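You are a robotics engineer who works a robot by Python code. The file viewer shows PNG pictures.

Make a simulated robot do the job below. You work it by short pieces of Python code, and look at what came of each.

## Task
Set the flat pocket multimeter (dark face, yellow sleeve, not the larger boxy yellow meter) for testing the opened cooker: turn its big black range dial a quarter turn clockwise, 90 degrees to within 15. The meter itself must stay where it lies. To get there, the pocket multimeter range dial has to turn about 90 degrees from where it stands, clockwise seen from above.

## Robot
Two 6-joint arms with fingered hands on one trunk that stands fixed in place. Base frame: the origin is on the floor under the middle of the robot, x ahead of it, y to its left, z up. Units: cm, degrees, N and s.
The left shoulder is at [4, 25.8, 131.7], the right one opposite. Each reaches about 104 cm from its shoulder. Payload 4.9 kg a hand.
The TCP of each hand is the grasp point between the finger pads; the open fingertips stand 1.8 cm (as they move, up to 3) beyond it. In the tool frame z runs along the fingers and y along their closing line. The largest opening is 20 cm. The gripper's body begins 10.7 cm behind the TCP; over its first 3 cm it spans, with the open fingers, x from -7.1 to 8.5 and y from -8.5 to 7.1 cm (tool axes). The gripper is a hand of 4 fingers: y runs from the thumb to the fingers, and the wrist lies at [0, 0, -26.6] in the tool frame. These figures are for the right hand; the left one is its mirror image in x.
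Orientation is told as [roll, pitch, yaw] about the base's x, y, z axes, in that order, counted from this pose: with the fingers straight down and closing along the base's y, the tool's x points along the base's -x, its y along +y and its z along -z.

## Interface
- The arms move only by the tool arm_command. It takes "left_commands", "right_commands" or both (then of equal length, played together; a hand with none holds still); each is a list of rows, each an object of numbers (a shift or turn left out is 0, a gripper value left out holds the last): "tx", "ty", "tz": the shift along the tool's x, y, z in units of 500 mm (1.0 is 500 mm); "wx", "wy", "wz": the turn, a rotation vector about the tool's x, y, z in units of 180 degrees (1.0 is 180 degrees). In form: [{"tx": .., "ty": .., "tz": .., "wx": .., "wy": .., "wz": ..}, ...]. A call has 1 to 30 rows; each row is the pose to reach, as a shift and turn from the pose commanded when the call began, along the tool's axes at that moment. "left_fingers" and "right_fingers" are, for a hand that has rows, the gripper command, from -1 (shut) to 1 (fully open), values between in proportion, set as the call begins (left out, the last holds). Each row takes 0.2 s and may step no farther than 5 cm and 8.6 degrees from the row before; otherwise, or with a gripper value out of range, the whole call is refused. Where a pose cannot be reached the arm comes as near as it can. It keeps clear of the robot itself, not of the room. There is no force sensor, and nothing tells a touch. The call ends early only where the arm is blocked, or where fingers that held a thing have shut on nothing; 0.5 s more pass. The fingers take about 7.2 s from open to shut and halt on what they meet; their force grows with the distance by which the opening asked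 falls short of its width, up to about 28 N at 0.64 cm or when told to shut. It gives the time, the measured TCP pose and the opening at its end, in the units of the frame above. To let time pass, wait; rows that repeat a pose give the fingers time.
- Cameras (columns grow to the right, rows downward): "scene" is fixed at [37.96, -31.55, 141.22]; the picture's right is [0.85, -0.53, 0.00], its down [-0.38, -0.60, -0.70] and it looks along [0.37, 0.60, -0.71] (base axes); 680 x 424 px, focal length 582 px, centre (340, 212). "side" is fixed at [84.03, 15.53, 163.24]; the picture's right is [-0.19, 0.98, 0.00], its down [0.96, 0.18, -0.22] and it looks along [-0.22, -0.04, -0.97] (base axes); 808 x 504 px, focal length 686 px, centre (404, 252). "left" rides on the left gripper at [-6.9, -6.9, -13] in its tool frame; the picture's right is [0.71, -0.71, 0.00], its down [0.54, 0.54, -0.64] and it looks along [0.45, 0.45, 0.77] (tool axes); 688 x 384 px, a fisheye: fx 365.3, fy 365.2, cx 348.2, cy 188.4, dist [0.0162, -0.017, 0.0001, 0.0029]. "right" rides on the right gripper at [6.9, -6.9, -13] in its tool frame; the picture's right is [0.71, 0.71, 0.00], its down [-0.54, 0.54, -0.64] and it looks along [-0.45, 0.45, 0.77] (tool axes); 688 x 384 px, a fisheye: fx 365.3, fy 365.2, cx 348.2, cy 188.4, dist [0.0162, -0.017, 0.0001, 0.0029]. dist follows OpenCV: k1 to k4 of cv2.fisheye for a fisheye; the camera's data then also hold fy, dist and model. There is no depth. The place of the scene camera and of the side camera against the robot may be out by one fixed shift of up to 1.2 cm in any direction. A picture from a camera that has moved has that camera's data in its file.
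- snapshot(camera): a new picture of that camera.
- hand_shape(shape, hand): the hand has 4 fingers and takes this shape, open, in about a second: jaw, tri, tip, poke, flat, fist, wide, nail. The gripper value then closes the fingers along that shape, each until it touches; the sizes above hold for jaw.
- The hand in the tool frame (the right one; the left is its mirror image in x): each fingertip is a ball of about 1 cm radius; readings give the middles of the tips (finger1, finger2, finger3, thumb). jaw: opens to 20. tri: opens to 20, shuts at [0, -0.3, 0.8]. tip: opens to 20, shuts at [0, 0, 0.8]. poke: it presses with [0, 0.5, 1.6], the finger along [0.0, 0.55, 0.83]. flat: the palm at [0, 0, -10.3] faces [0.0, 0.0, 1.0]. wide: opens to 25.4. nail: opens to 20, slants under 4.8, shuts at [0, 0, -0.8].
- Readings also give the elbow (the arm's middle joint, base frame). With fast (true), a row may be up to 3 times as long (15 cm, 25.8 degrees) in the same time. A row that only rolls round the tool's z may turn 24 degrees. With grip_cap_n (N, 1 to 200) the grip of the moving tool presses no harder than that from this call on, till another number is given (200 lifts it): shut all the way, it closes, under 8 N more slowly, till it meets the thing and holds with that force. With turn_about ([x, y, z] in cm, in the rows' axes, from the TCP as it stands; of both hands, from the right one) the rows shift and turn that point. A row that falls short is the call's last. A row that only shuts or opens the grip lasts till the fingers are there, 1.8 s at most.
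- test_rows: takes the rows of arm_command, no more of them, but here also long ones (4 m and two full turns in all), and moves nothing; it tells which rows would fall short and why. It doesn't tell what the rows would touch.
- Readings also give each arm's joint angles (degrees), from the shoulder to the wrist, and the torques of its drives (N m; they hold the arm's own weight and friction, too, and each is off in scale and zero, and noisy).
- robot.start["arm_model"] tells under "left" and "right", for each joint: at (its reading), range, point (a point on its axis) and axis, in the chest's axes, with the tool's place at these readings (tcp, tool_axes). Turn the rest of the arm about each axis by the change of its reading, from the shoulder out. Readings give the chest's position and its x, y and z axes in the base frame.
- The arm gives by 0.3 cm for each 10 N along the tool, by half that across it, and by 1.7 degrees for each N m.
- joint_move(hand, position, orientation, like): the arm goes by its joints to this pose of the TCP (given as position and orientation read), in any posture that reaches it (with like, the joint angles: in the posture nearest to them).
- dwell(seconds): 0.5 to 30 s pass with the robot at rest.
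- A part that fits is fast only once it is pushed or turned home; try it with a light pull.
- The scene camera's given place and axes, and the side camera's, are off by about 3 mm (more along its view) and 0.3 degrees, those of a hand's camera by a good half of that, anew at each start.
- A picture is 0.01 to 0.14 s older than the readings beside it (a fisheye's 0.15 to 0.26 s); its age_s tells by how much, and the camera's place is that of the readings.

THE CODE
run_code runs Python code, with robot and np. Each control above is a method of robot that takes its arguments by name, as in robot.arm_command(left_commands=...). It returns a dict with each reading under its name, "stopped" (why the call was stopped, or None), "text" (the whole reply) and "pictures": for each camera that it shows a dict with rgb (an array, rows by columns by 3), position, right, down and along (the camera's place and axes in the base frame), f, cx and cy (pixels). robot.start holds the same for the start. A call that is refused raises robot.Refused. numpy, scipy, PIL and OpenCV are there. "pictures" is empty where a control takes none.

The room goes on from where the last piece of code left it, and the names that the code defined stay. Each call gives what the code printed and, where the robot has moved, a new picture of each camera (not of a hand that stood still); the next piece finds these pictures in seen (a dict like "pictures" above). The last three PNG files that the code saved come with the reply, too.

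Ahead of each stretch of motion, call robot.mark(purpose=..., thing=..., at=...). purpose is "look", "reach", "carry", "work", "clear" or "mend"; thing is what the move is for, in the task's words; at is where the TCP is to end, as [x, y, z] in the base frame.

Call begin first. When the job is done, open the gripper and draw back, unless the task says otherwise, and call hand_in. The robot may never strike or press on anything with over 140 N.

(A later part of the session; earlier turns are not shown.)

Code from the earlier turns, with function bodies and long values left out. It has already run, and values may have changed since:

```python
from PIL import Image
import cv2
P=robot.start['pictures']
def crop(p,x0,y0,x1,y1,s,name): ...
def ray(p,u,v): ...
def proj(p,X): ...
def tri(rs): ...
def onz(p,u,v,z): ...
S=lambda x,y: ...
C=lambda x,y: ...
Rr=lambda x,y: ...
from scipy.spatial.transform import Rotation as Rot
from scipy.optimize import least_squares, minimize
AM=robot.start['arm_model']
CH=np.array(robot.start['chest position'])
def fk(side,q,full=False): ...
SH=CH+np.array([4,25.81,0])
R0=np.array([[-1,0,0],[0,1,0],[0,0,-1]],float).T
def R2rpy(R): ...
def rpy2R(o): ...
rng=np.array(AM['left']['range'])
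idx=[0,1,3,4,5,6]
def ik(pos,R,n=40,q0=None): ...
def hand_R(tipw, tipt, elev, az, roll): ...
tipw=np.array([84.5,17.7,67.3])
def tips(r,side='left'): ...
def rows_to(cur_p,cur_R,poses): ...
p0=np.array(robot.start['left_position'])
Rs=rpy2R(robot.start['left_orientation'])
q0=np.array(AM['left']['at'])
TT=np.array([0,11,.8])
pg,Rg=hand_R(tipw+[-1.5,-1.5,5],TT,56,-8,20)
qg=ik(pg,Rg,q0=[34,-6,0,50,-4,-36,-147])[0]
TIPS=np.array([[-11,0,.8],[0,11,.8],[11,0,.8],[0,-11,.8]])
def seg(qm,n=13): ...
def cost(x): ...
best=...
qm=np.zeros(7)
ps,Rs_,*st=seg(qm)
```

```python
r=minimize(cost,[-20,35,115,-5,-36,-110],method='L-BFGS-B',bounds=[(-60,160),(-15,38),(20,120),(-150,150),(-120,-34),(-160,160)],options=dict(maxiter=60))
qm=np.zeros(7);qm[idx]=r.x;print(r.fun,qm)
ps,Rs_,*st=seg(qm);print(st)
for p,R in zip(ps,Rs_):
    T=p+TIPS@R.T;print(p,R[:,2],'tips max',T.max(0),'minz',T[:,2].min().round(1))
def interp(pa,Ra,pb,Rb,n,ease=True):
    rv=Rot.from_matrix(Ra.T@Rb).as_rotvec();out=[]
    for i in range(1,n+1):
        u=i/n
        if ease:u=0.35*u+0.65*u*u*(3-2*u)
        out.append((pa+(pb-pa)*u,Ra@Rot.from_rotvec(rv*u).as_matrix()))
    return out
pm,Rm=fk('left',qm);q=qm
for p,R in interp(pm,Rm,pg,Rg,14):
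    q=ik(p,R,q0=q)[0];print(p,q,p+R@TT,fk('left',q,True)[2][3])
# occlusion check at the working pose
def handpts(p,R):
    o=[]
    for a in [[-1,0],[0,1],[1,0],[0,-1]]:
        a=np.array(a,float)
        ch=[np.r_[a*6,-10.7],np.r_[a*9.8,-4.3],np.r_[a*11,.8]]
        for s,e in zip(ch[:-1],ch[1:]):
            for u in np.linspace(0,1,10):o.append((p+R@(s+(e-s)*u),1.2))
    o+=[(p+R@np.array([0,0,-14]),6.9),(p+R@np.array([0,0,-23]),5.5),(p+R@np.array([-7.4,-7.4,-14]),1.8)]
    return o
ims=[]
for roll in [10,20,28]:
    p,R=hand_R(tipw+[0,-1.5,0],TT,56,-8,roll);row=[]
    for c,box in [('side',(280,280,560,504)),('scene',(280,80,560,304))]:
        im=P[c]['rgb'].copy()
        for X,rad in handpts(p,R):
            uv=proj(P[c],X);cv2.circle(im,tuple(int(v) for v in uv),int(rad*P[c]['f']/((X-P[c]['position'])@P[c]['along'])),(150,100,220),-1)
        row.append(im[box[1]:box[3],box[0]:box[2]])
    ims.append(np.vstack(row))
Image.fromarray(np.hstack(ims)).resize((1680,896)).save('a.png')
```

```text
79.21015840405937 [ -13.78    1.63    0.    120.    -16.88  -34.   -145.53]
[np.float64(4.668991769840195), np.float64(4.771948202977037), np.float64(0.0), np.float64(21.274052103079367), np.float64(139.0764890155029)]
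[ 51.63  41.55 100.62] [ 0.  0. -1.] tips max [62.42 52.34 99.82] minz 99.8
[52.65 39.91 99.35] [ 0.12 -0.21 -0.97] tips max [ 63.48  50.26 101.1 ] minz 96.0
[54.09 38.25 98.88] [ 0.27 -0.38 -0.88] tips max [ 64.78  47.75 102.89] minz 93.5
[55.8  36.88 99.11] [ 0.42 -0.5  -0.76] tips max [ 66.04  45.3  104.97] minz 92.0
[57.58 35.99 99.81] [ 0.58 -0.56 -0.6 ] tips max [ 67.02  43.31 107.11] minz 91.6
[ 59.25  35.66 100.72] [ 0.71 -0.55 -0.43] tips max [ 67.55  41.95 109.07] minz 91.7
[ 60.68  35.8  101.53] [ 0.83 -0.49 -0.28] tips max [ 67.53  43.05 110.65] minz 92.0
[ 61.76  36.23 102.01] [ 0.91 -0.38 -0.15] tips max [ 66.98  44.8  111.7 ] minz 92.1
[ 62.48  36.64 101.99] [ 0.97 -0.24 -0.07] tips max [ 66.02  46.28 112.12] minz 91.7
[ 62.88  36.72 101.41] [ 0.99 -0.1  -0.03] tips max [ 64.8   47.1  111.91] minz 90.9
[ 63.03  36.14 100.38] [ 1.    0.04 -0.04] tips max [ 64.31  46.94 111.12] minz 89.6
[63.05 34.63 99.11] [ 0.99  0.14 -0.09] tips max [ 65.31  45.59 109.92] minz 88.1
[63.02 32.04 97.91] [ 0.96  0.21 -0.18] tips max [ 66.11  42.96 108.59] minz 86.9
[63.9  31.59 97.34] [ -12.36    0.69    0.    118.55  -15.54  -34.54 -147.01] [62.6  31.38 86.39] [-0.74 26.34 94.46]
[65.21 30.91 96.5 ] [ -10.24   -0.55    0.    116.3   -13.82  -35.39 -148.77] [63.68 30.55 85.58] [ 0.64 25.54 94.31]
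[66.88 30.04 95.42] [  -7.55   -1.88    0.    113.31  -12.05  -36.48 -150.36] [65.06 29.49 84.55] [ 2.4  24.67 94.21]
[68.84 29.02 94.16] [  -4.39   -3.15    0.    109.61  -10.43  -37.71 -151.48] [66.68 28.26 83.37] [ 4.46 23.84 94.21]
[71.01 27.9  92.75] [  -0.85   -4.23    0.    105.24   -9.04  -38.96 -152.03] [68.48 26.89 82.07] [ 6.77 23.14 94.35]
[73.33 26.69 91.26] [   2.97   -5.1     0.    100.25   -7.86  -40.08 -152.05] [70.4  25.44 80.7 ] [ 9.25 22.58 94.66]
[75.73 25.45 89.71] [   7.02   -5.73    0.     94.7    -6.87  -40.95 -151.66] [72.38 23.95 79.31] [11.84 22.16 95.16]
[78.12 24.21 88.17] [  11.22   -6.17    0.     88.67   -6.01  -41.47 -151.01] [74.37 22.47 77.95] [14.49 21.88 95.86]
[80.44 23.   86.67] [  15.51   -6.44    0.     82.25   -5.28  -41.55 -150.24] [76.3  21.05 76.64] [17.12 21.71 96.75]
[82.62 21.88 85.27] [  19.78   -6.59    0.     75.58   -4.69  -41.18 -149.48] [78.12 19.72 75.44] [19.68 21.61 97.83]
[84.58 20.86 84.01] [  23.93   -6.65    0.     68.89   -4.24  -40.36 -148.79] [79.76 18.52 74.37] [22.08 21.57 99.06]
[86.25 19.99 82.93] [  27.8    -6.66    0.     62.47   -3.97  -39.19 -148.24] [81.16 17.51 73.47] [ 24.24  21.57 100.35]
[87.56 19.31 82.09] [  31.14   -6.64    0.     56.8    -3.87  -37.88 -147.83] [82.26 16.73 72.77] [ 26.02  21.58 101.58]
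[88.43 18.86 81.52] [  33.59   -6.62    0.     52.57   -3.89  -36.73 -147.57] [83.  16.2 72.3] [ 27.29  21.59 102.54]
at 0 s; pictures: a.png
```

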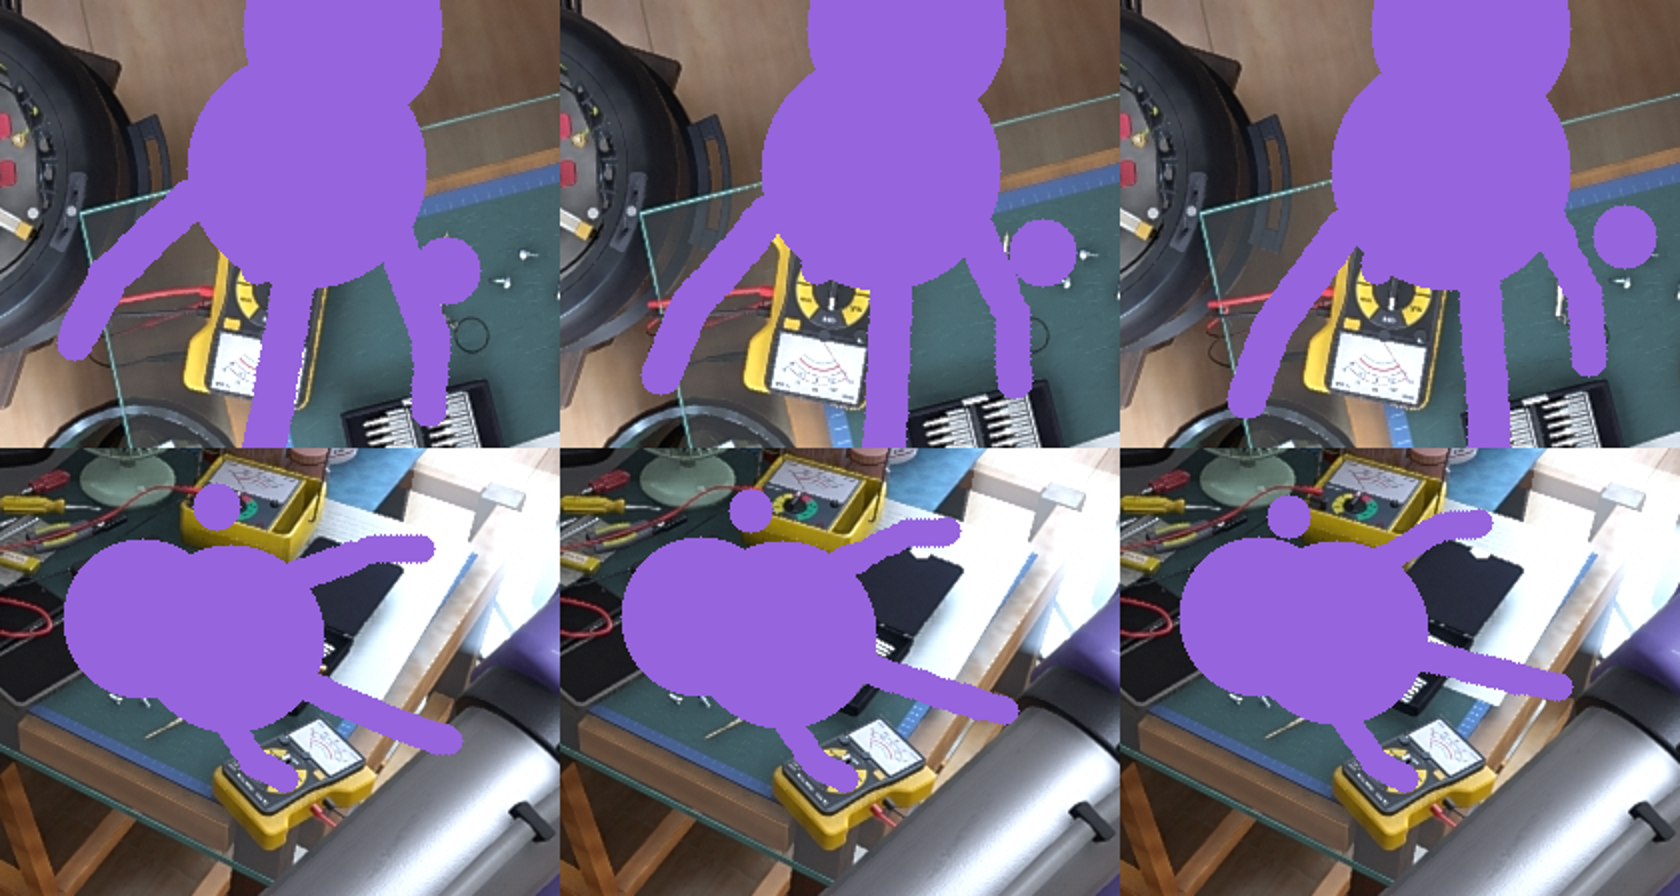

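```python
pg,Rg=hand_R(tipw+[-1.8,-1.5,4.5],TT,55,-8,21)
robot.mark(purpose='reach',thing='pocket multimeter range dial',at=[float(v) for v in pg])
r1=robot.joint_move(hand='left',position=[float(v) for v in pm],orientation=[float(v) for v in R2rpy(Rm)],like=[float(v) for v in qm])
print(r1['text'])
if r1['stopped'] is None and np.abs(np.array(r1['left_joint angles'])-qm).max()<8:
    L1=robot.snapshot(camera='left')['pictures']['left']
    Image.fromarray(L1['rgb']).save('a.png')
    rows=rows_to(pm,Rm,interp(pm,Rm,pg,Rg,14))
    t=robot.test_rows(left_commands=rows)['text'];print(t)
    if 'fall short:' not in t:
        r2=robot.arm_command(left_commands=rows);print(r2['text'],tips(r2),pg,R2rpy(Rg))
        cp,cR=pg,Rg
```

```text
Traceback (most recent call last):
  File "code8", line 3, in <module>
    r1=robot.joint_move(hand='left',position=[float(v) for v in pm],orientation=[float(v) for v in R2rpy(Rm)],like=[float(v) for v in qm])
Refused: it found no way there; nothing moved
at 0 s; pictures: scene, side
```

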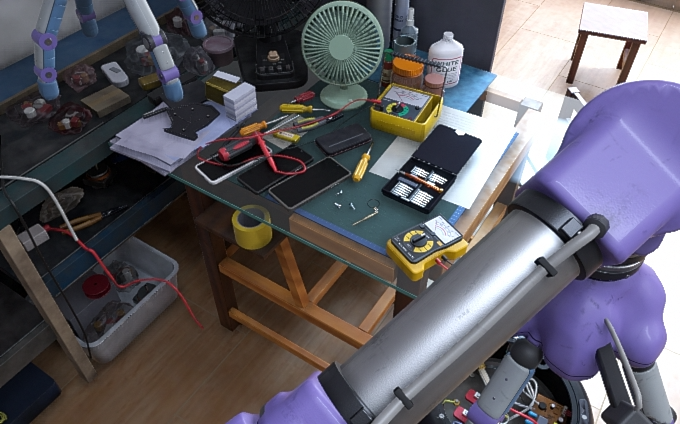

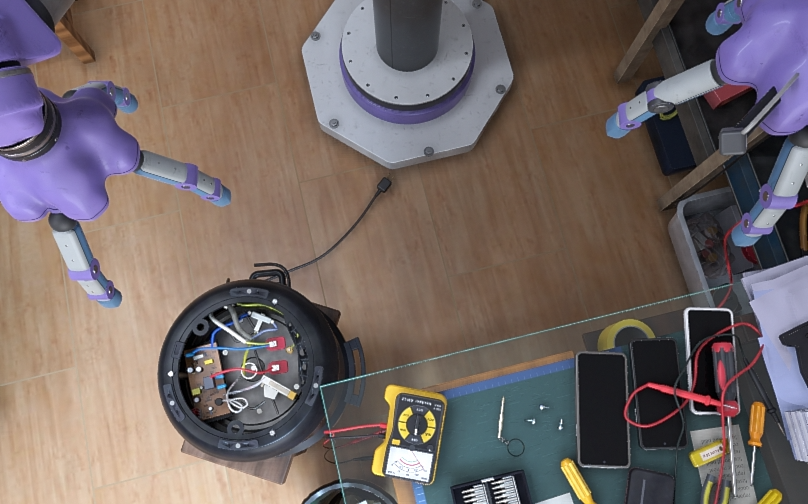

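```python
cands=[]
for q2 in [15,30,45,60]:
  for q4 in [118,108]:
    r=minimize(cost,[-20,q2,q4-2,-5,-36,-110],method='L-BFGS-B',bounds=[(-60,160),(q2,q2+1),(20,q4),(-150,150),(-120,-32),(-160,160)],options=dict(maxiter=40))
    qc=np.zeros(7);qc[idx]=r.x;ps,Rs_,*st=seg(qc)
    T=np.vstack([p+TIPS@R.T for p,R in zip(ps,Rs_)])
    print(round(r.fun,1),qc,ps[-1],np.array(st),T.max(0),T[:,2].min().round(1))
    print('   ',robot.test_rows(left_commands=rows_to(p0,Rs,[(ps[-1],Rs_[-1])]))['text'].split('\n')[0])
    cands.append((r.fun,qc))
print(robot.test_rows(left_commands=rows_to(p0,Rs,[(pm,Rm)]))['text'])
```

```text
79.1 [ -13.73   15.      0.    118.    -14.76  -32.   -134.05] [63.81 35.83 97.9 ] [  4.87   5.28   0.    21.16 133.42] [ 68.5   52.34 112.89] 86.9
    left hand would fall short: row 1 (row 1: joint 4 at its end (1 is at the shoulder); short by 6.0 cm and 49.0 degrees; another posture of the arm reaches the last pose)
82.2 [-15.71  15.     0.   108.   -82.25 -32.   -77.27] [61.56 43.16 97.9 ] [  2.32   5.7    0.    15.2  133.99] [ 69.    54.69 108.92] 87.2
    left hand would fall short: row 1 (row 1: the arm can't take that pose from this posture; short by 7.7 cm and 92.0 degrees; another posture of the arm reaches the last pose)
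80.7 [ -14.99   30.      0.    118.     -3.12  -32.   -128.28] [63.77 38.55 97.91] [  5.63   6.45   0.    22.83 126.79] [ 69.15  52.34 113.86] 87.0
    left hand would fall short: row 1 (row 1: the arm can't take that pose from this posture; short by 6.8 cm and 59.0 degrees; another posture of the arm reaches the last pose)
84.3 [-23.57  30.     0.   108.   -99.3  -32.   -45.37] [58.48 44.73 97.89] [  3.49   6.72   1.82  15.43 124.63] [ 68.25  55.82 108.72] 86.4
    left hand would fall short: row 1 (row 1: the arm can't take that pose from this posture; short by 6.3 cm and 94.0 degrees; another posture of the arm reaches the last pose)
82.7 [ -17.41   45.      0.    118.      4.02  -32.   -118.28] [63.18 41.6  97.91] [  6.74   7.46   0.    24.06 121.32] [ 69.48  53.23 114.1 ] 87.1
    left hand would fall short: row 1 (row 1: the arm can't take that pose from this posture; short by 6.3 cm and 58.0 degrees; another posture of the arm reaches the last pose)
84.2 [ -29.74   46.      0.    108.   -108.27  -32.    -20.82] [57.14 44.8  97.9 ] [  4.46   7.39   2.66  16.07 115.44] [ 67.96  55.83 108.81] 85.6
    left hand would fall short: row 1 (row 1: the arm can't take that pose from this posture; short by 5.4 cm and 88.0 degrees; another posture of the arm reaches the last pose)
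80.8 [-35.85  61.     0.   118.   -63.77 -32.   -47.02] [56.79 43.68 97.85] [  5.83   6.6    3.04  15.91 111.07] [ 65.62  54.64 108.76] 85.7
    left hand would fall short: row 1 (row 1: the arm can't take that pose from this posture; short by 4.6 cm and 79.0 degrees; another posture of the arm reaches the last pose)
82.7 [ -34.3    61.      0.    108.   -108.08  -32.     -6.78] [57.11 44.95 97.9 ] [  4.48   7.38   2.77  16.07 108.22] [ 67.98  55.58 108.89] 85.6
    left hand would fall short: row 1 (row 1: the arm can't take that pose from this posture; short by 5.2 cm and 78.0 degrees; another posture of the arm reaches the last pose)
left hand would fall short: row 1 (row 1: joint 4 at its end (1 is at the shoulder); short by 7.3 cm and 54.0 degrees; another posture of the arm reaches the last pose)
left fingertips at the last pose, as now bent (base frame): [[61.5, 43.0, 97.9], [61.9, 32.0, 86.9], [66.2, 21.5, 97.6], [65.8, 32.5, 108.6]]
at 0 s; pictures: scene, side
```

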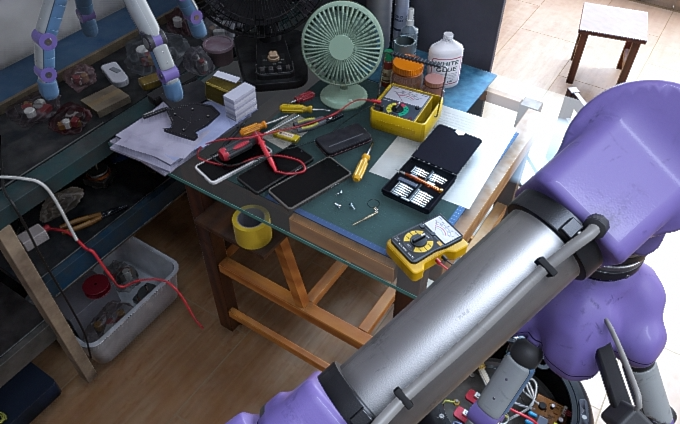

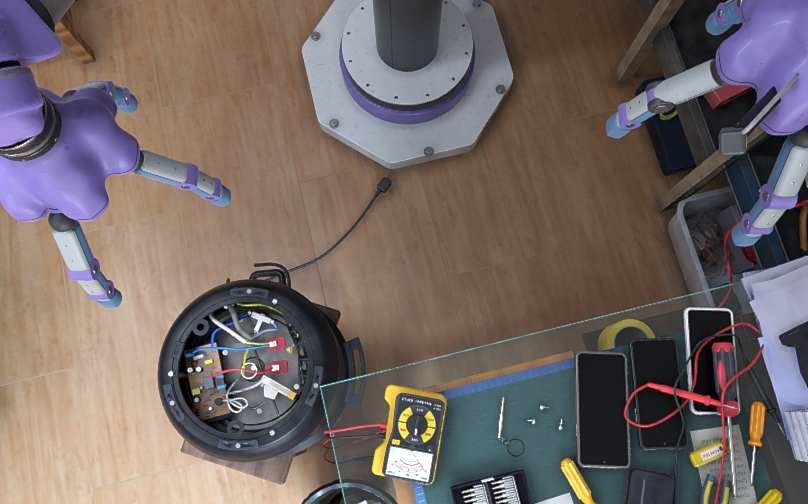

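```python
robot.mark(purpose='reach',thing='pocket multimeter range dial',at=[float(v) for v in pg])
r1=None
for i in [0,2,4,6,1,3]:
    qc=cands[i][1];pc,Rc=fk('left',qc)
    try:
        r1=robot.joint_move(hand='left',position=[float(v) for v in pc],orientation=[float(v) for v in R2rpy(Rc)],like=[float(v) for v in qc])
        print(i,qc,r1['text']);cp,cR=pc,Rc;break
    except robot.Refused as e: print(i,e)
```

```text
0 [ -13.73   15.      0.    118.    -14.76  -32.   -134.05] time: 7.6
left_position: [63.78, 35.9, 97.94]
left_orientation: [-81.5, 0.4, 99.5]
left_gripper_width: 19.99
left_shape: jaw
left_fingertips: [[-10.93, 0.02, 0.8], [-0.02, 10.96, 0.85], [11.04, -0.07, 0.83], [-0.05, -10.94, 0.8]]
left_joint angles: [-13.7, 15.3, 0.0, 117.8, -15.1, -31.5, -133.8]
left_joint torques: [8.54, 4.49, 0.21, 15.97, -0.57, 0.9, -0.36]
left_elbow: [-1.52, 35.55, 95.91]
right_position: [67.68, -19.47, 92.31]
right_orientation: [0.0, -0.1, 11.3]
right_gripper_width: 19.99
right_shape: jaw
right_fingertips: [[10.9, 0.01, 0.72], [-0.01, 10.81, 0.84], [-10.9, 0.03, 0.74], [-0.07, -10.99, 0.81]]
right_joint angles: [39.8, -7.1, 0.0, 74.5, 110.5, 152.0, 17.3]
right_joint torques: [26.8, -4.98, -2.68, 8.17, -0.03, 0.07, 0.13]
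right_elbow: [29.89, -21.16, 105.2]
chest position: [0.05, 0.09, 131.61]
chest axes: [[1.0, 0.0, 0.0], [0.0, 1.0, -0.0001], [0.0, 0.0001, 1.0]]
at 8 s; pictures: scene, left, side
```

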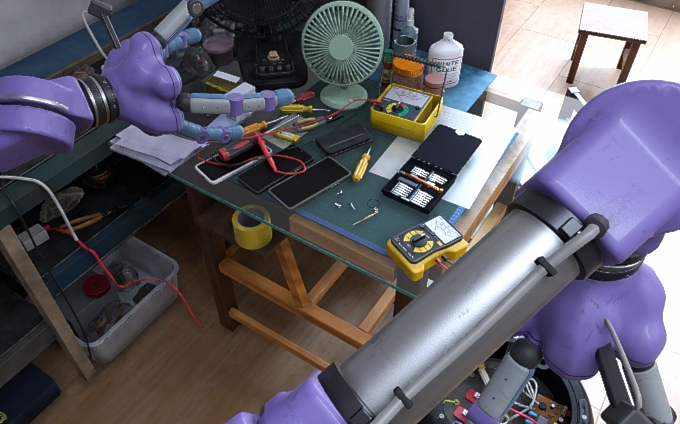

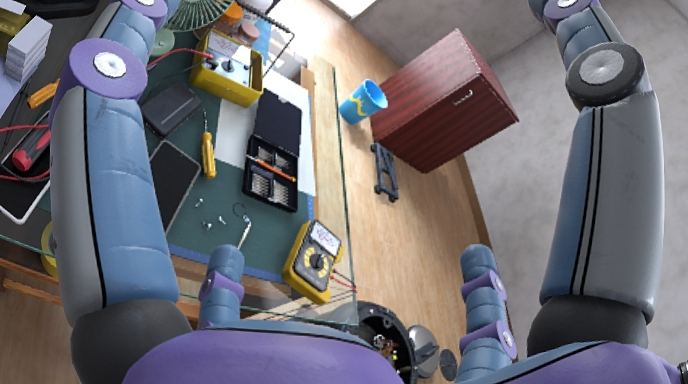

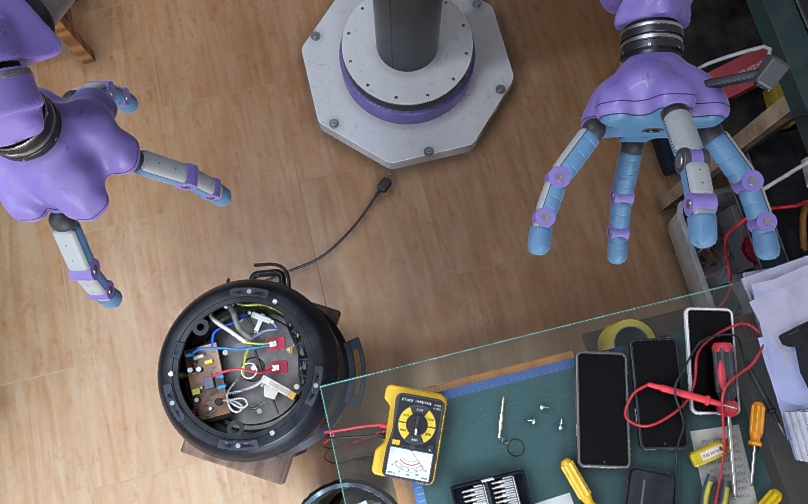

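```python
P1=dict(seen);T1=tips(r1)
crop(P1['left'],270,210,360,310,9,'a.png')
crop(P1['side'],510,150,808,280,4,'b.png')
crop(P1['scene'],150,20,310,150,7,'c.png')
for t in T1: print(t,proj(P1['side'],t),proj(P1['scene'],t),proj(P1['left'],t))
print(tri([ray(P1['left'],316.5,262),ray(P['right'],*Rr(565,440))]))
q=np.array(r1['left_joint angles'])
for p,R in interp(cp,cR,pg,Rg,14):
    q=ik(p,R,q0=q)[0];print(p,q,p+R@TT)
print(robot.test_rows(left_commands=rows_to(cp,cR,interp(cp,cR,pg,Rg,14)))['text'])
```

```text
[62.75 46.81 97.73] [757.8  251.93] [201.3   38.07] [151.34   4.61]
[63.02 35.72 86.97] [612.41 257.67] [243.64 133.9 ] [223.78 261.89]
[66.42 25.15 97.96] [534.08 247.11] [293.07  99.99] [473.57 262.56]
[ 66.13  36.42 108.64] [694.63 238.58] [243.46 -12.89] [544.75   3.68]
(array([86.21, 17.13, 65.81]), [0.06, 0.06])
[64.65 35.25 97.32] [ -12.26   13.12    0.    116.68  -12.61  -32.35 -137.28] [63.64 34.89 86.34]
[65.89 34.38 96.45] [ -10.11   10.58    0.    114.64   -9.93  -33.02 -141.3 ] [64.65 33.88 85.5 ]
[67.48 33.28 95.35] [  -7.42    7.73    0.    111.88   -7.34  -33.99 -145.22] [65.94 32.59 84.45]
[69.34 31.99 94.05] [  -4.31    4.89    0.    108.43   -5.25  -35.17 -148.41] [67.44 31.08 83.22]
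[71.4  30.55 92.61] [  -0.88    2.28    0.    104.31   -3.83  -36.4  -150.6 ] [69.12 29.41 81.88]
[73.61 29.02 91.07] [   2.8     0.01    0.     99.57   -3.04  -37.54 -151.77] [70.91 27.63 80.47]
[75.88 27.44 89.49] [   6.69   -1.85    0.     94.25   -2.73  -38.45 -152.06] [72.76 25.8  79.04]
[78.15 25.86 87.9 ] [  10.72   -3.32    0.     88.44   -2.75  -39.04 -151.7 ] [74.62 23.98 77.63]
[80.36 24.33 86.37] [  14.83   -4.44    0.     82.23   -2.97  -39.23 -150.91] [76.42 22.21 76.28]
[82.42 22.89 84.92] [  18.95   -5.26    0.     75.78   -3.31  -39.01 -149.89] [78.12 20.57 75.04]
[84.28 21.59 83.63] [  22.95   -5.83    0.     69.29   -3.73  -38.37 -148.8 ] [79.66 19.09 73.93]
[85.87 20.49 82.52] [  26.69   -6.23    0.     63.07   -4.21  -37.41 -147.77] [80.97 17.84 73.  ]
[87.11 19.63 81.65] [  29.9    -6.48    0.     57.6    -4.7   -36.29 -146.89] [82.01 16.85 72.28]
[87.95 19.05 81.07] [  32.25   -6.62    0.     53.54   -5.13  -35.31 -146.26] [82.7 16.2 71.8]
every row is in reach
left fingertips at the last pose, as now bent (base frame): [[86.8, 29.7, 78.4], [82.7, 16.2, 71.8], [90.4, 8.4, 82.9], [94.5, 21.9, 89.5]]
at 8 s; pictures: scene, side, a.png, b.png, c.png
```

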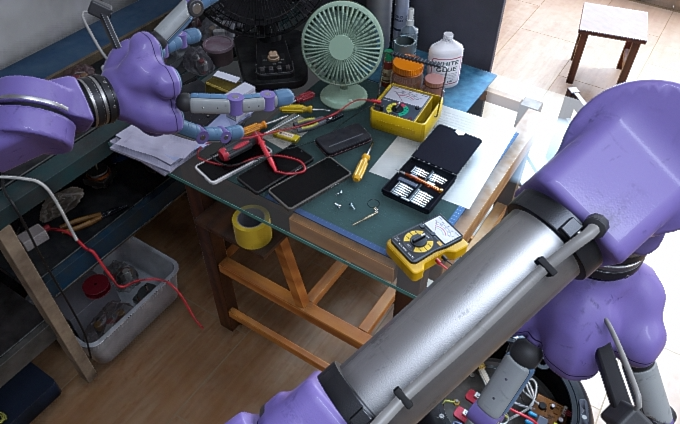

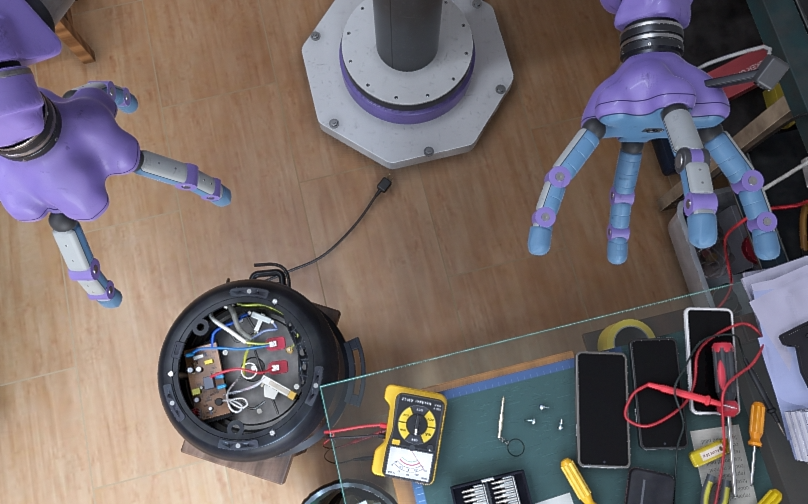

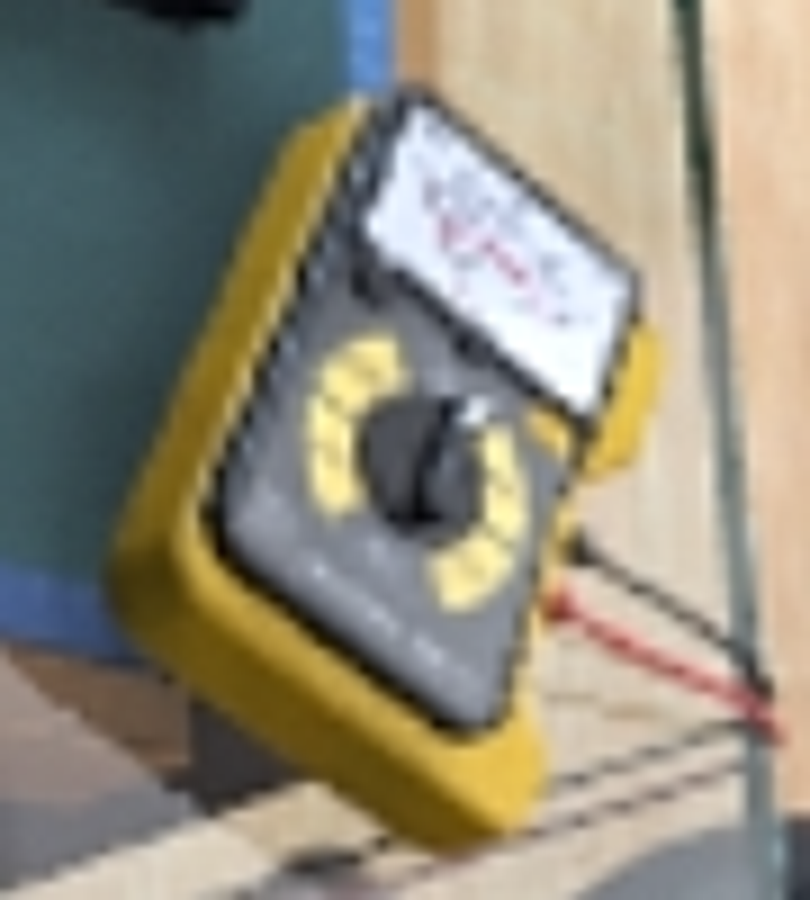

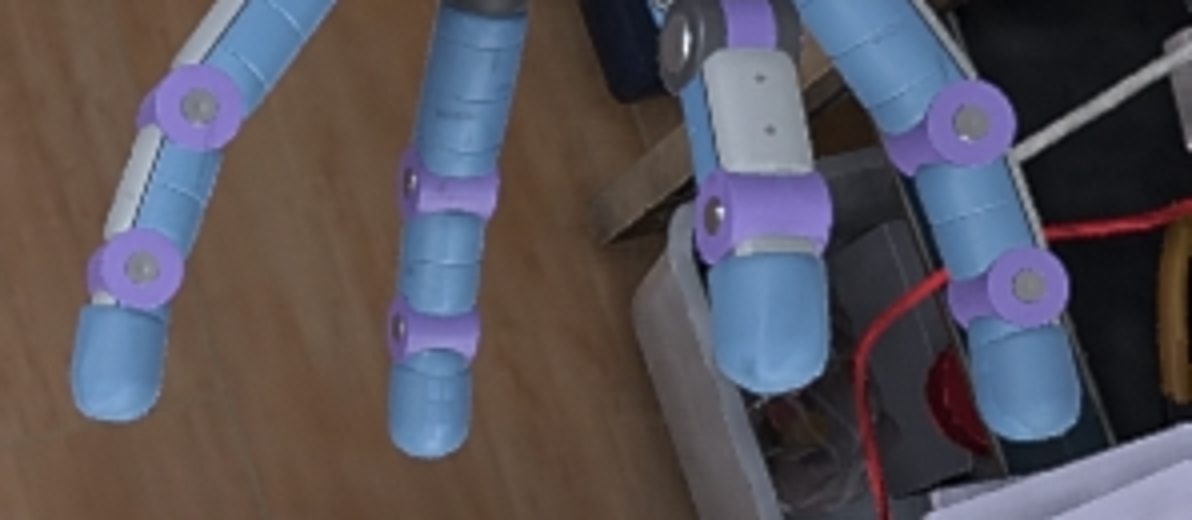

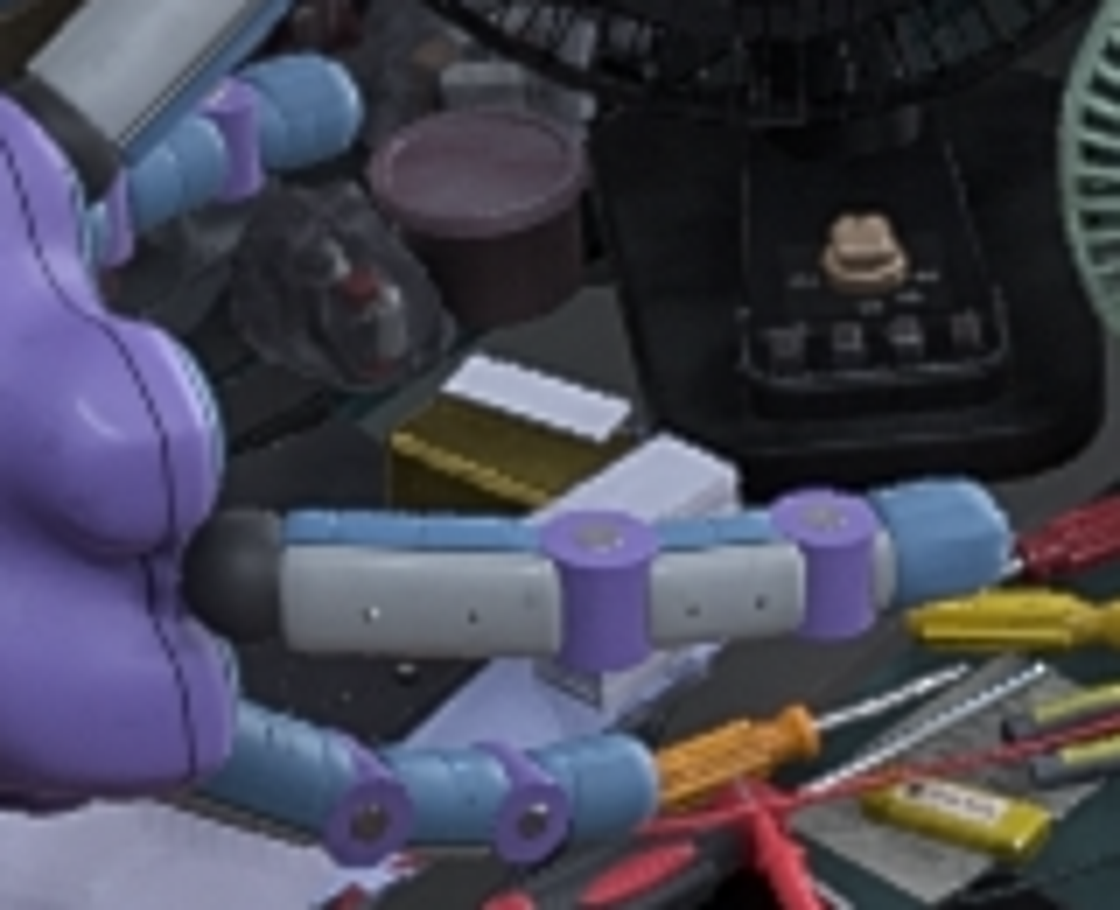

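```python
TT=np.array([-0.02,10.98,0.82])
pg=np.array([83.4,15.9,70.8])-Rg@TT
robot.mark(purpose='reach',thing='pocket multimeter range dial',at=[float(v) for v in pg])
r2=robot.arm_command(left_commands=rows_to(cp,cR,interp(cp,cR,pg,Rg,14)));cp,cR=pg,Rg
print(r2['text'],tips(r2),pg,R2rpy(Rg))
```

```text
time: 10.9
left_position: [88.69, 18.74, 80.2]
left_orientation: [-55.3, 11.7, 99.6]
left_gripper_width: 19.99
left_shape: jaw
left_fingertips: [[-10.93, 0.02, 0.8], [-0.02, 10.96, 0.85], [11.04, -0.07, 0.83], [-0.05, -10.94, 0.8]]
left_joint angles: [34.5, -6.7, 0.0, 48.4, -8.4, -32.0, -144.5]
left_joint torques: [25.76, -3.95, 0.02, 16.03, -0.34, 0.91, -0.35]
left_elbow: [27.79, 21.64, 103.21]
right_position: [67.68, -19.47, 92.31]
right_orientation: [0.0, -0.1, 11.3]
right_gripper_width: 19.99
right_shape: jaw
right_fingertips: [[10.9, 0.01, 0.72], [-0.01, 10.81, 0.84], [-10.9, 0.03, 0.74], [-0.07, -10.99, 0.81]]
right_joint angles: [39.8, -7.1, 0.0, 74.5, 110.5, 152.0, 17.3]
right_joint torques: [27.21, -4.64, -3.28, 8.29, 0.07, 0.06, 0.11]
right_elbow: [29.89, -21.16, 105.2]
left joints allow a turn about the tool's z of: [20.0, -310.0]
chest position: [0.05, 0.08, 131.61]
chest axes: [[1.0, 0.0, 0.0], [0.0, 1.0, 0.0], [0.0, 0.0, 1.0]] [[87.56 29.31 77.52]
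 [83.54 15.94 70.9 ]
 [91.22  8.12 82.03]
 [95.18 21.64 88.55]] [88.62 18.72 80.07] [-55.07  11.86  99.46]
at 11 s; pictures: scene, left, side
```

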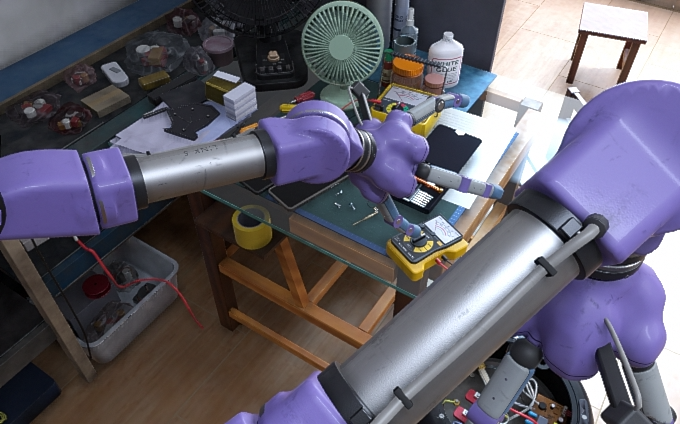

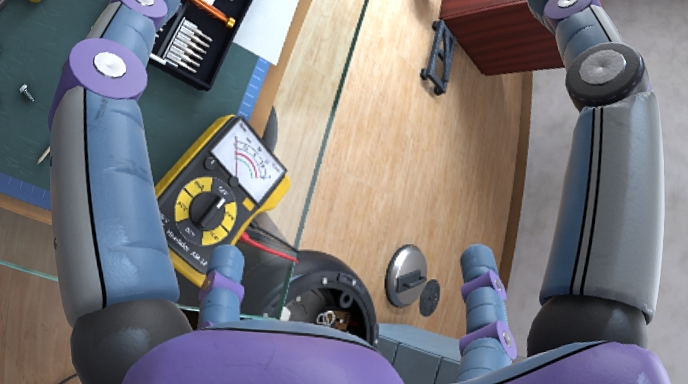

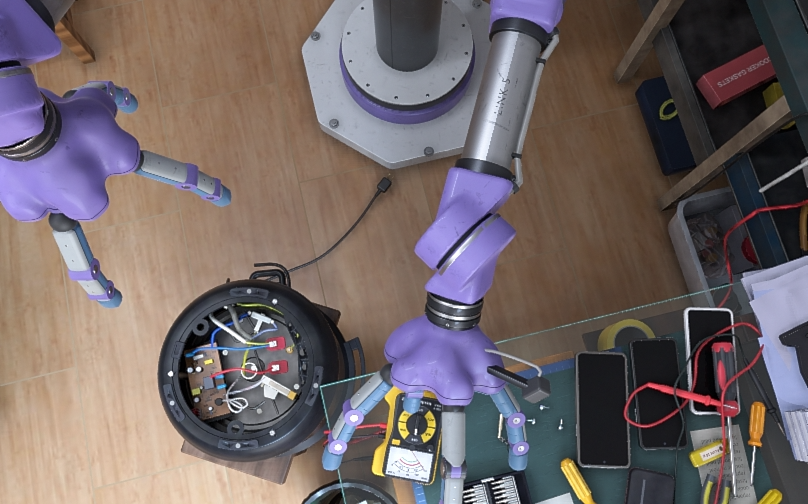

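```python
def avg(c,n=4):
    ps=[robot.snapshot(camera=c)['pictures'][c] for i in range(n)]
    p=dict(ps[-1]);p['rgb']=np.mean([x['rgb'] for x in ps],0).astype(np.uint8);return p
P2=dict(seen)
rr=robot.snapshot(camera='left');P2['left']=rr['pictures']['left'];print(rr['text'][:300]);print({a:b for a,b in P2['left'].items() if a!='rgb'})
def cropg(p,x0,y0,x1,y1,s,name,g=0.65,marks=()):
    a=(255*(p['rgb']/255.)**g).astype(np.uint8)
    im=np.array(Image.fromarray(a).crop((x0,y0,x1,y1)).resize(((x1-x0)*s,(y1-y0)*s),Image.BICUBIC))
    for uv,col in marks: cv2.circle(im,(int((uv[0]-x0)*s),int((uv[1]-y0)*s)),2,col,-1)
    Image.fromarray(im).save(name)
cropg(P2['left'],150,110,300,290,6,'a.png')
cropg(P2['left'],165,168,250,253,12,'b.png')
cropg(P2['side'],360,375,470,495,8,'c.png')
```

```text
taken
{'position': array([80.51, 26.95, 91.5 ]), 'right': array([ 0.49, -0.5 ,  0.71]), 'down': array([-0.73, -0.68,  0.03]), 'along': array([ 0.47, -0.54, -0.7 ]), 'f': 365.3, 'cx': 348.2, 'cy': 188.4, 'fy': 365.2, 'dist': array([ 0.02, -0.02,  0.  ,  0.  ]), 'model': 'fisheye', 'age_s': 0.218}
at 11 s; pictures: a.png, b.png, c.png
```

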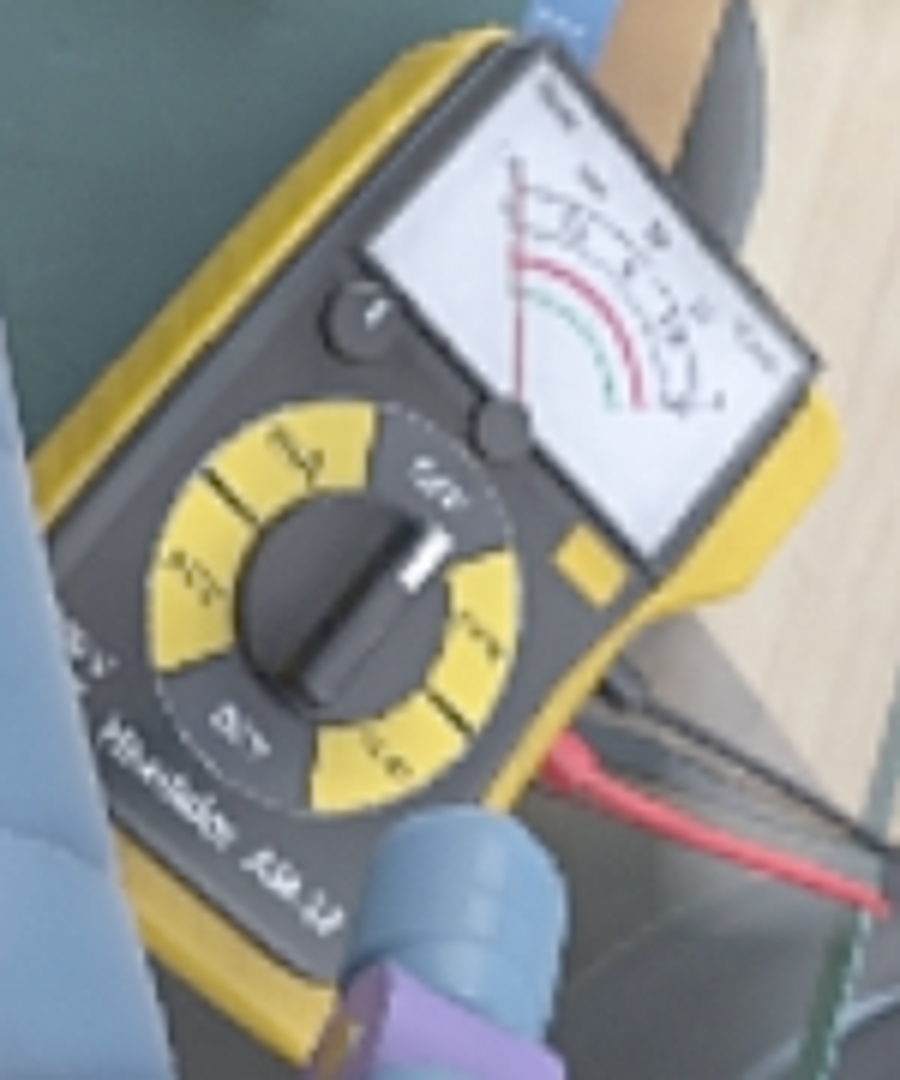

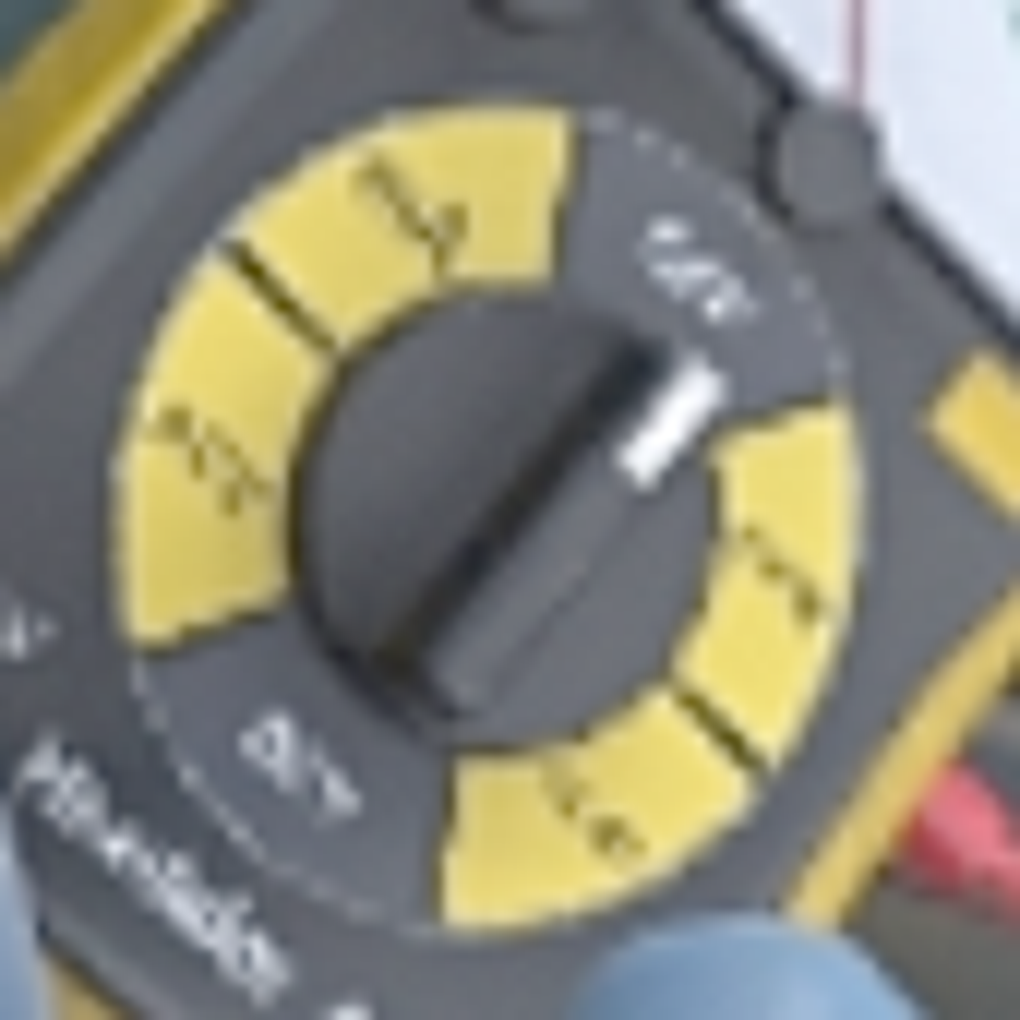

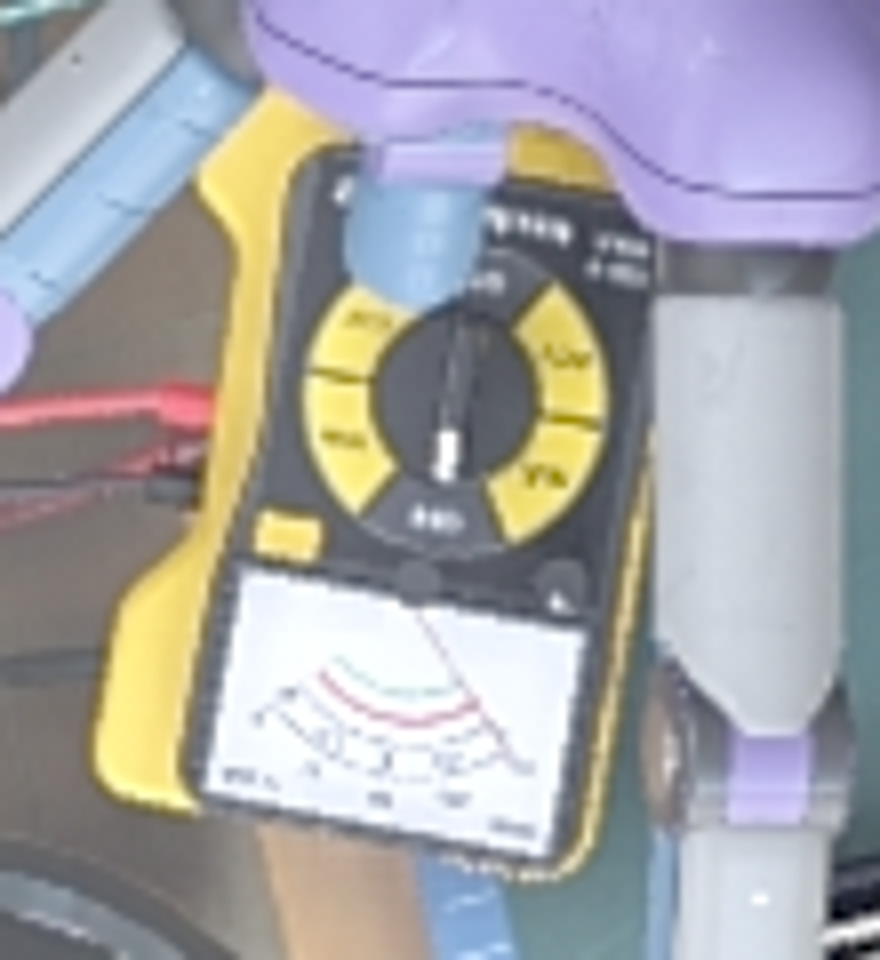

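```python
La=lambda x,y:(270+x/9,210+y/9)
Lb=lambda x,y:(150+x/6,110+y/6)
Lc=lambda x,y:(165+x/12,168+y/12)
views={'side':(P['side'],'side'),'scene':(P['scene'],'scene'),'right':(P['right'],'right'),'L1':(P1['left'],'left'),'L2':(P2['left'],'left')}
obs={
'A1':{'side':S(512,543),'L1':La(392,335),'L2':Lc(573,115)},
'A2':{'side':S(557,283),'scene':C(256,372),'L1':La(325,517),'L2':Lc(135,645),'right':Rr(697,438)},
'A3':{'side':S(406,254),'scene':C(346,466),'L1':La(445,610),'L2':Lc(443,925),'right':Rr(624,365)},
'A4':{'side':S(356,515),'scene':C(524,369),'L1':La(510,428),'L2':Lc(843,403),'right':Rr(430,440)},
'nl':{'side':S(585,630),'scene':C(446,212),'right':Rr(487,572),'L1':La(365,232),'L2':Lb(366,246)},
'fl':{'side':S(550,858),'scene':C(583,141),'right':Rr(342,634),'L1':La(418,102),'L2':Lb(545,54)},
'fr':{'side':S(204,793),'scene':C(769,322),'right':Rr(185,494),'L1':La(632,280),'L2':Lb(814,362)},
'nr':{'side':S(243,568),'scene':C(632,395),'right':Rr(330,436),'L1':La(582,416),'L2':Lb(650,557)},
'white':{'side':S(447,455),'scene':C(433,311),'right':Rr(524,508),'L1':La(474,411),'L2':Lc(672,424)}}
T2=tips(r2);T0=tips(robot.start);TR=tips(robot.start,'right')
known=[('side',T1[2],(510+118/4,150+378/4),1.2),('side',T1[1],(510+429/4,150+422/4),1),('side',T1[3],(510+770/4,150+340/4),1.5),('side',T1[0],(510+1027/4,150+396/4),1.3),('side',T2[1],S(412,248),.7),
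('side',TR[0],(128,103),1.5),('side',TR[1],(221.5,196.5),1.5),('side',TR[2],(111.75,297.5),1.5),
('scene',T1[0],(150+312/7,20+108/7),1.2),('scene',T1[1],(150+608/7,20+786/7),1.2),('scene',T1[2],(150+955/7,20+535/7),1.2),
('L2',T2[1],(226.7,260),2),('L2',T2[2],(476.5,260),2)]
cams=['side','scene','right','left'];names=list(obs)
def adj(p,d):
    B=np.c_[p['right'],p['down'],p['along']];B2=B@Rot.from_rotvec(np.radians(d[3:])).as_matrix()
    o=dict(p);o['position']=p['position']+B@d[:3];o['right'],o['down'],o['along']=B2.T;return o
def unpack(x):
    D={c:x[6*i:6*i+6] for i,c in enumerate(cams)};return D,x[24:].reshape(-1,3)
def res(x):
    D,X=unpack(x);V={k:adj(p,D[c]) for k,(p,c) in views.items()};r=[]
    for n,Xi in zip(names,X):
        for k,uv in obs[n].items(): r+=list((proj(V[k],Xi)-uv)/.6)
    for k,Xi,uv,s in known: r+=list((proj(V[k],Xi)-uv)/s)
    for c in cams: r+=list(D[c]/(np.r_[[.7]*3,[.3]*3] if c in cams[:2] else np.r_[[.18]*3,[.2]*3]))
    return np.array(r)
ba=least_squares(res,np.r_[np.zeros(24),np.tile([87,17,66.],len(names))])
D,X=unpack(ba.x);print(ba.cost,len(ba.fun),D)
cov=np.linalg.inv(ba.jac.T@ba.jac)
for n,Xi in zip(names,X):print(n,Xi)
print('sd',np.sqrt(np.diag(cov))[-3:])
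Cn=X[:4].mean(0);print('centre',Cn,'pointer dir',np.degrees(np.arctan2(*(X[-1]-Cn)[[1,0]])))
V={k:adj(p,D[c]) for k,(p,c) in views.items()}
zt=X[-1][2]
for n,uv in [('bar top near +y',(430,665)),('bar top near -y',(478,708)),('white out',(708,373)),('white in',(636,474))]: print(n,onz(V['L2'],*Lc(*uv),zt)-Cn)
for z in [.2,.3,.4,.5]:
    print(z,'bar foot',onz(V['L2'],*Lc(378,655),Cn[2]+z)-Cn,'disc far edge r',[round(float(np.linalg.norm((onz(V['L2'],*Lc(*uv),Cn[2]+z)-Cn)[:2])),2) for uv in [(722,510),(680,660),(580,738),(470,757),(500,283)]])
print('disc near foot r',np.linalg.norm((onz(V['L2'],*Lc(285,500),Cn[2])-Cn)[:2]))
```

```text
23.40953825820508 136 {'side': array([-0.42,  0.02,  0.39, -0.14, -0.06,  0.16]), 'scene': array([ 0.56,  0.35, -0.38, -0.04,  0.33, -0.08]), 'right': array([ 0.08,  0.  , -0.06, -0.02,  0.1 , -0.02]), 'left': array([-0.19,  0.11, -0.04, -0.04,  0.16, -0.13])}
A1 [88.13 18.47 65.85]
A2 [83.77 18.49 65.98]
A3 [83.79 15.75 65.98]
A4 [88.12 15.76 65.94]
nl [89.39 19.97 66.01]
fl [93.   20.   66.02]
fr [93.05 14.16 66.18]
nr [89.41 14.17 66.08]
white [86.86 17.13 67.15]
sd [0.07 0.07 0.15]
centre [85.95 17.12 65.94] pointer dir 0.4931677361608268
bar top near +y [-1.21  0.24  1.21]
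bar top near -y [-1.2  -0.17  1.21]
white out [1.28 0.02 1.21]
white in [ 0.52 -0.03  1.21]
0.2 bar foot [-1.21  0.15  0.2 ] disc far edge r [1.46, 1.48, 1.44, 1.48, 1.47]
0.3 bar foot [-1.22  0.19  0.3 ] disc far edge r [1.41, 1.43, 1.42, 1.47, 1.48]
0.4 bar foot [-1.24  0.22  0.4 ] disc far edge r [1.36, 1.38, 1.39, 1.47, 1.49]
0.5 bar foot [-1.26  0.26  0.5 ] disc far edge r [1.31, 1.34, 1.36, 1.47, 1.5]
disc near foot r 1.4687422496408349
at 11 s; pictures: none, as the robot has not moved
```

```python
off=(cp+cR@TT)-T2[1]   # commanded minus measured tip
def go_tip(pts,purpose):
    global cp
    poses=[(np.array(t)+off-cR@TT,cR) for t in pts]
    robot.mark(purpose=purpose,thing='pocket multimeter range dial',at=[float(v) for v in poses[-1][0]])
    r=robot.arm_command(left_commands=rows_to(cp,cR,poses));cp=poses[-1][0]
    print('stopped',r['stopped'],'tip rel',tips(r)[1]-Cn,'want',np.array(pts[-1])-Cn,r['left_fingertips'][1],r['left_joint angles'],r['left_joint torques'])
    return r
def rect(p,c,z,half=4,s=70,cen=None,g=.65):
    p=adj(p,D[c]);cen=Cn if cen is None else cen;n=int(2*half*s);k=np.linspace(half,-half,17)
    g_=np.array([[proj(p,[cen[0]+a,cen[1]+b,z]) for b in k] for a in k],np.float32)-.5
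    from scipy.ndimage import zoom
    mx=zoom(g_[...,0],n/17,order=1);my=zoom(g_[...,1],n/17,order=1)
    a=(255*(p['rgb']/255.)**g).astype(np.uint8)
    return cv2.remap(a,mx,my,cv2.INTER_CUBIC)
def look():
    Q={c:robot.snapshot(camera=c)['pictures'][c] for c in ['side','left','scene']}
    Image.fromarray(np.hstack([rect(P['side'],'side',Cn[2]),rect(Q['side'],'side',Cn[2]),rect(Q['left'],'left',Cn[2])])).save('a.png')
    u,v=proj(Q['left'],Cn).astype(int);cropg(Q['left'],u-70,v-90,u+90,v+70,5,'b.png')
    cropg(Q['scene'],375,200,485,295,8,'c.png')
    a=cv2.cvtColor(P['side']['rgb'],cv2.COLOR_RGB2GRAY).astype(np.float32)[441:480,372:420];b=cv2.cvtColor(Q['side']['rgb'],cv2.COLOR_RGB2GRAY).astype(np.float32)
    try:
        cc,W=cv2.findTransformECC(a,b,np.array([[1,0,372],[0,1,441]],np.float32),cv2.MOTION_EUCLIDEAN,(3,100,1e-6),None,3)
        print('meter shift cm (pic right,down)',(W@[24,20,1]-[396,461])*0.142,'turn',round(float(np.degrees(np.arctan2(W[1,0],W[0,0]))),2),'cc',round(cc,3))
    except Exception as e: print('ecc failed')
    return Q
a=T2[1];b=Cn+[-1.05,-1.62,1.5];m=Cn+[-1.15,-1.7,3.0]
r3=go_tip([(1-u)**2*a+2*u*(1-u)*m+u*u*b for u in [.2,.45,.7,.9,1]],'reach')
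Q3=look()
```

```text
stopped None tip rel [-1.15 -1.61  1.38] want [-1.05 -1.62  1.5 ] [-0.02, 10.96, 0.85] [41.2, -6.5, 0.0, 32.0, -19.1, -21.5, -137.9] [28.44, -3.77, 0.11, 15.57, -0.32, 0.9, -0.36]
meter shift cm (pic right,down) [0. 0.] turn -0.18 cc 0.997
at 12 s; pictures: scene, left, side, a.png, b.png, c.png
```

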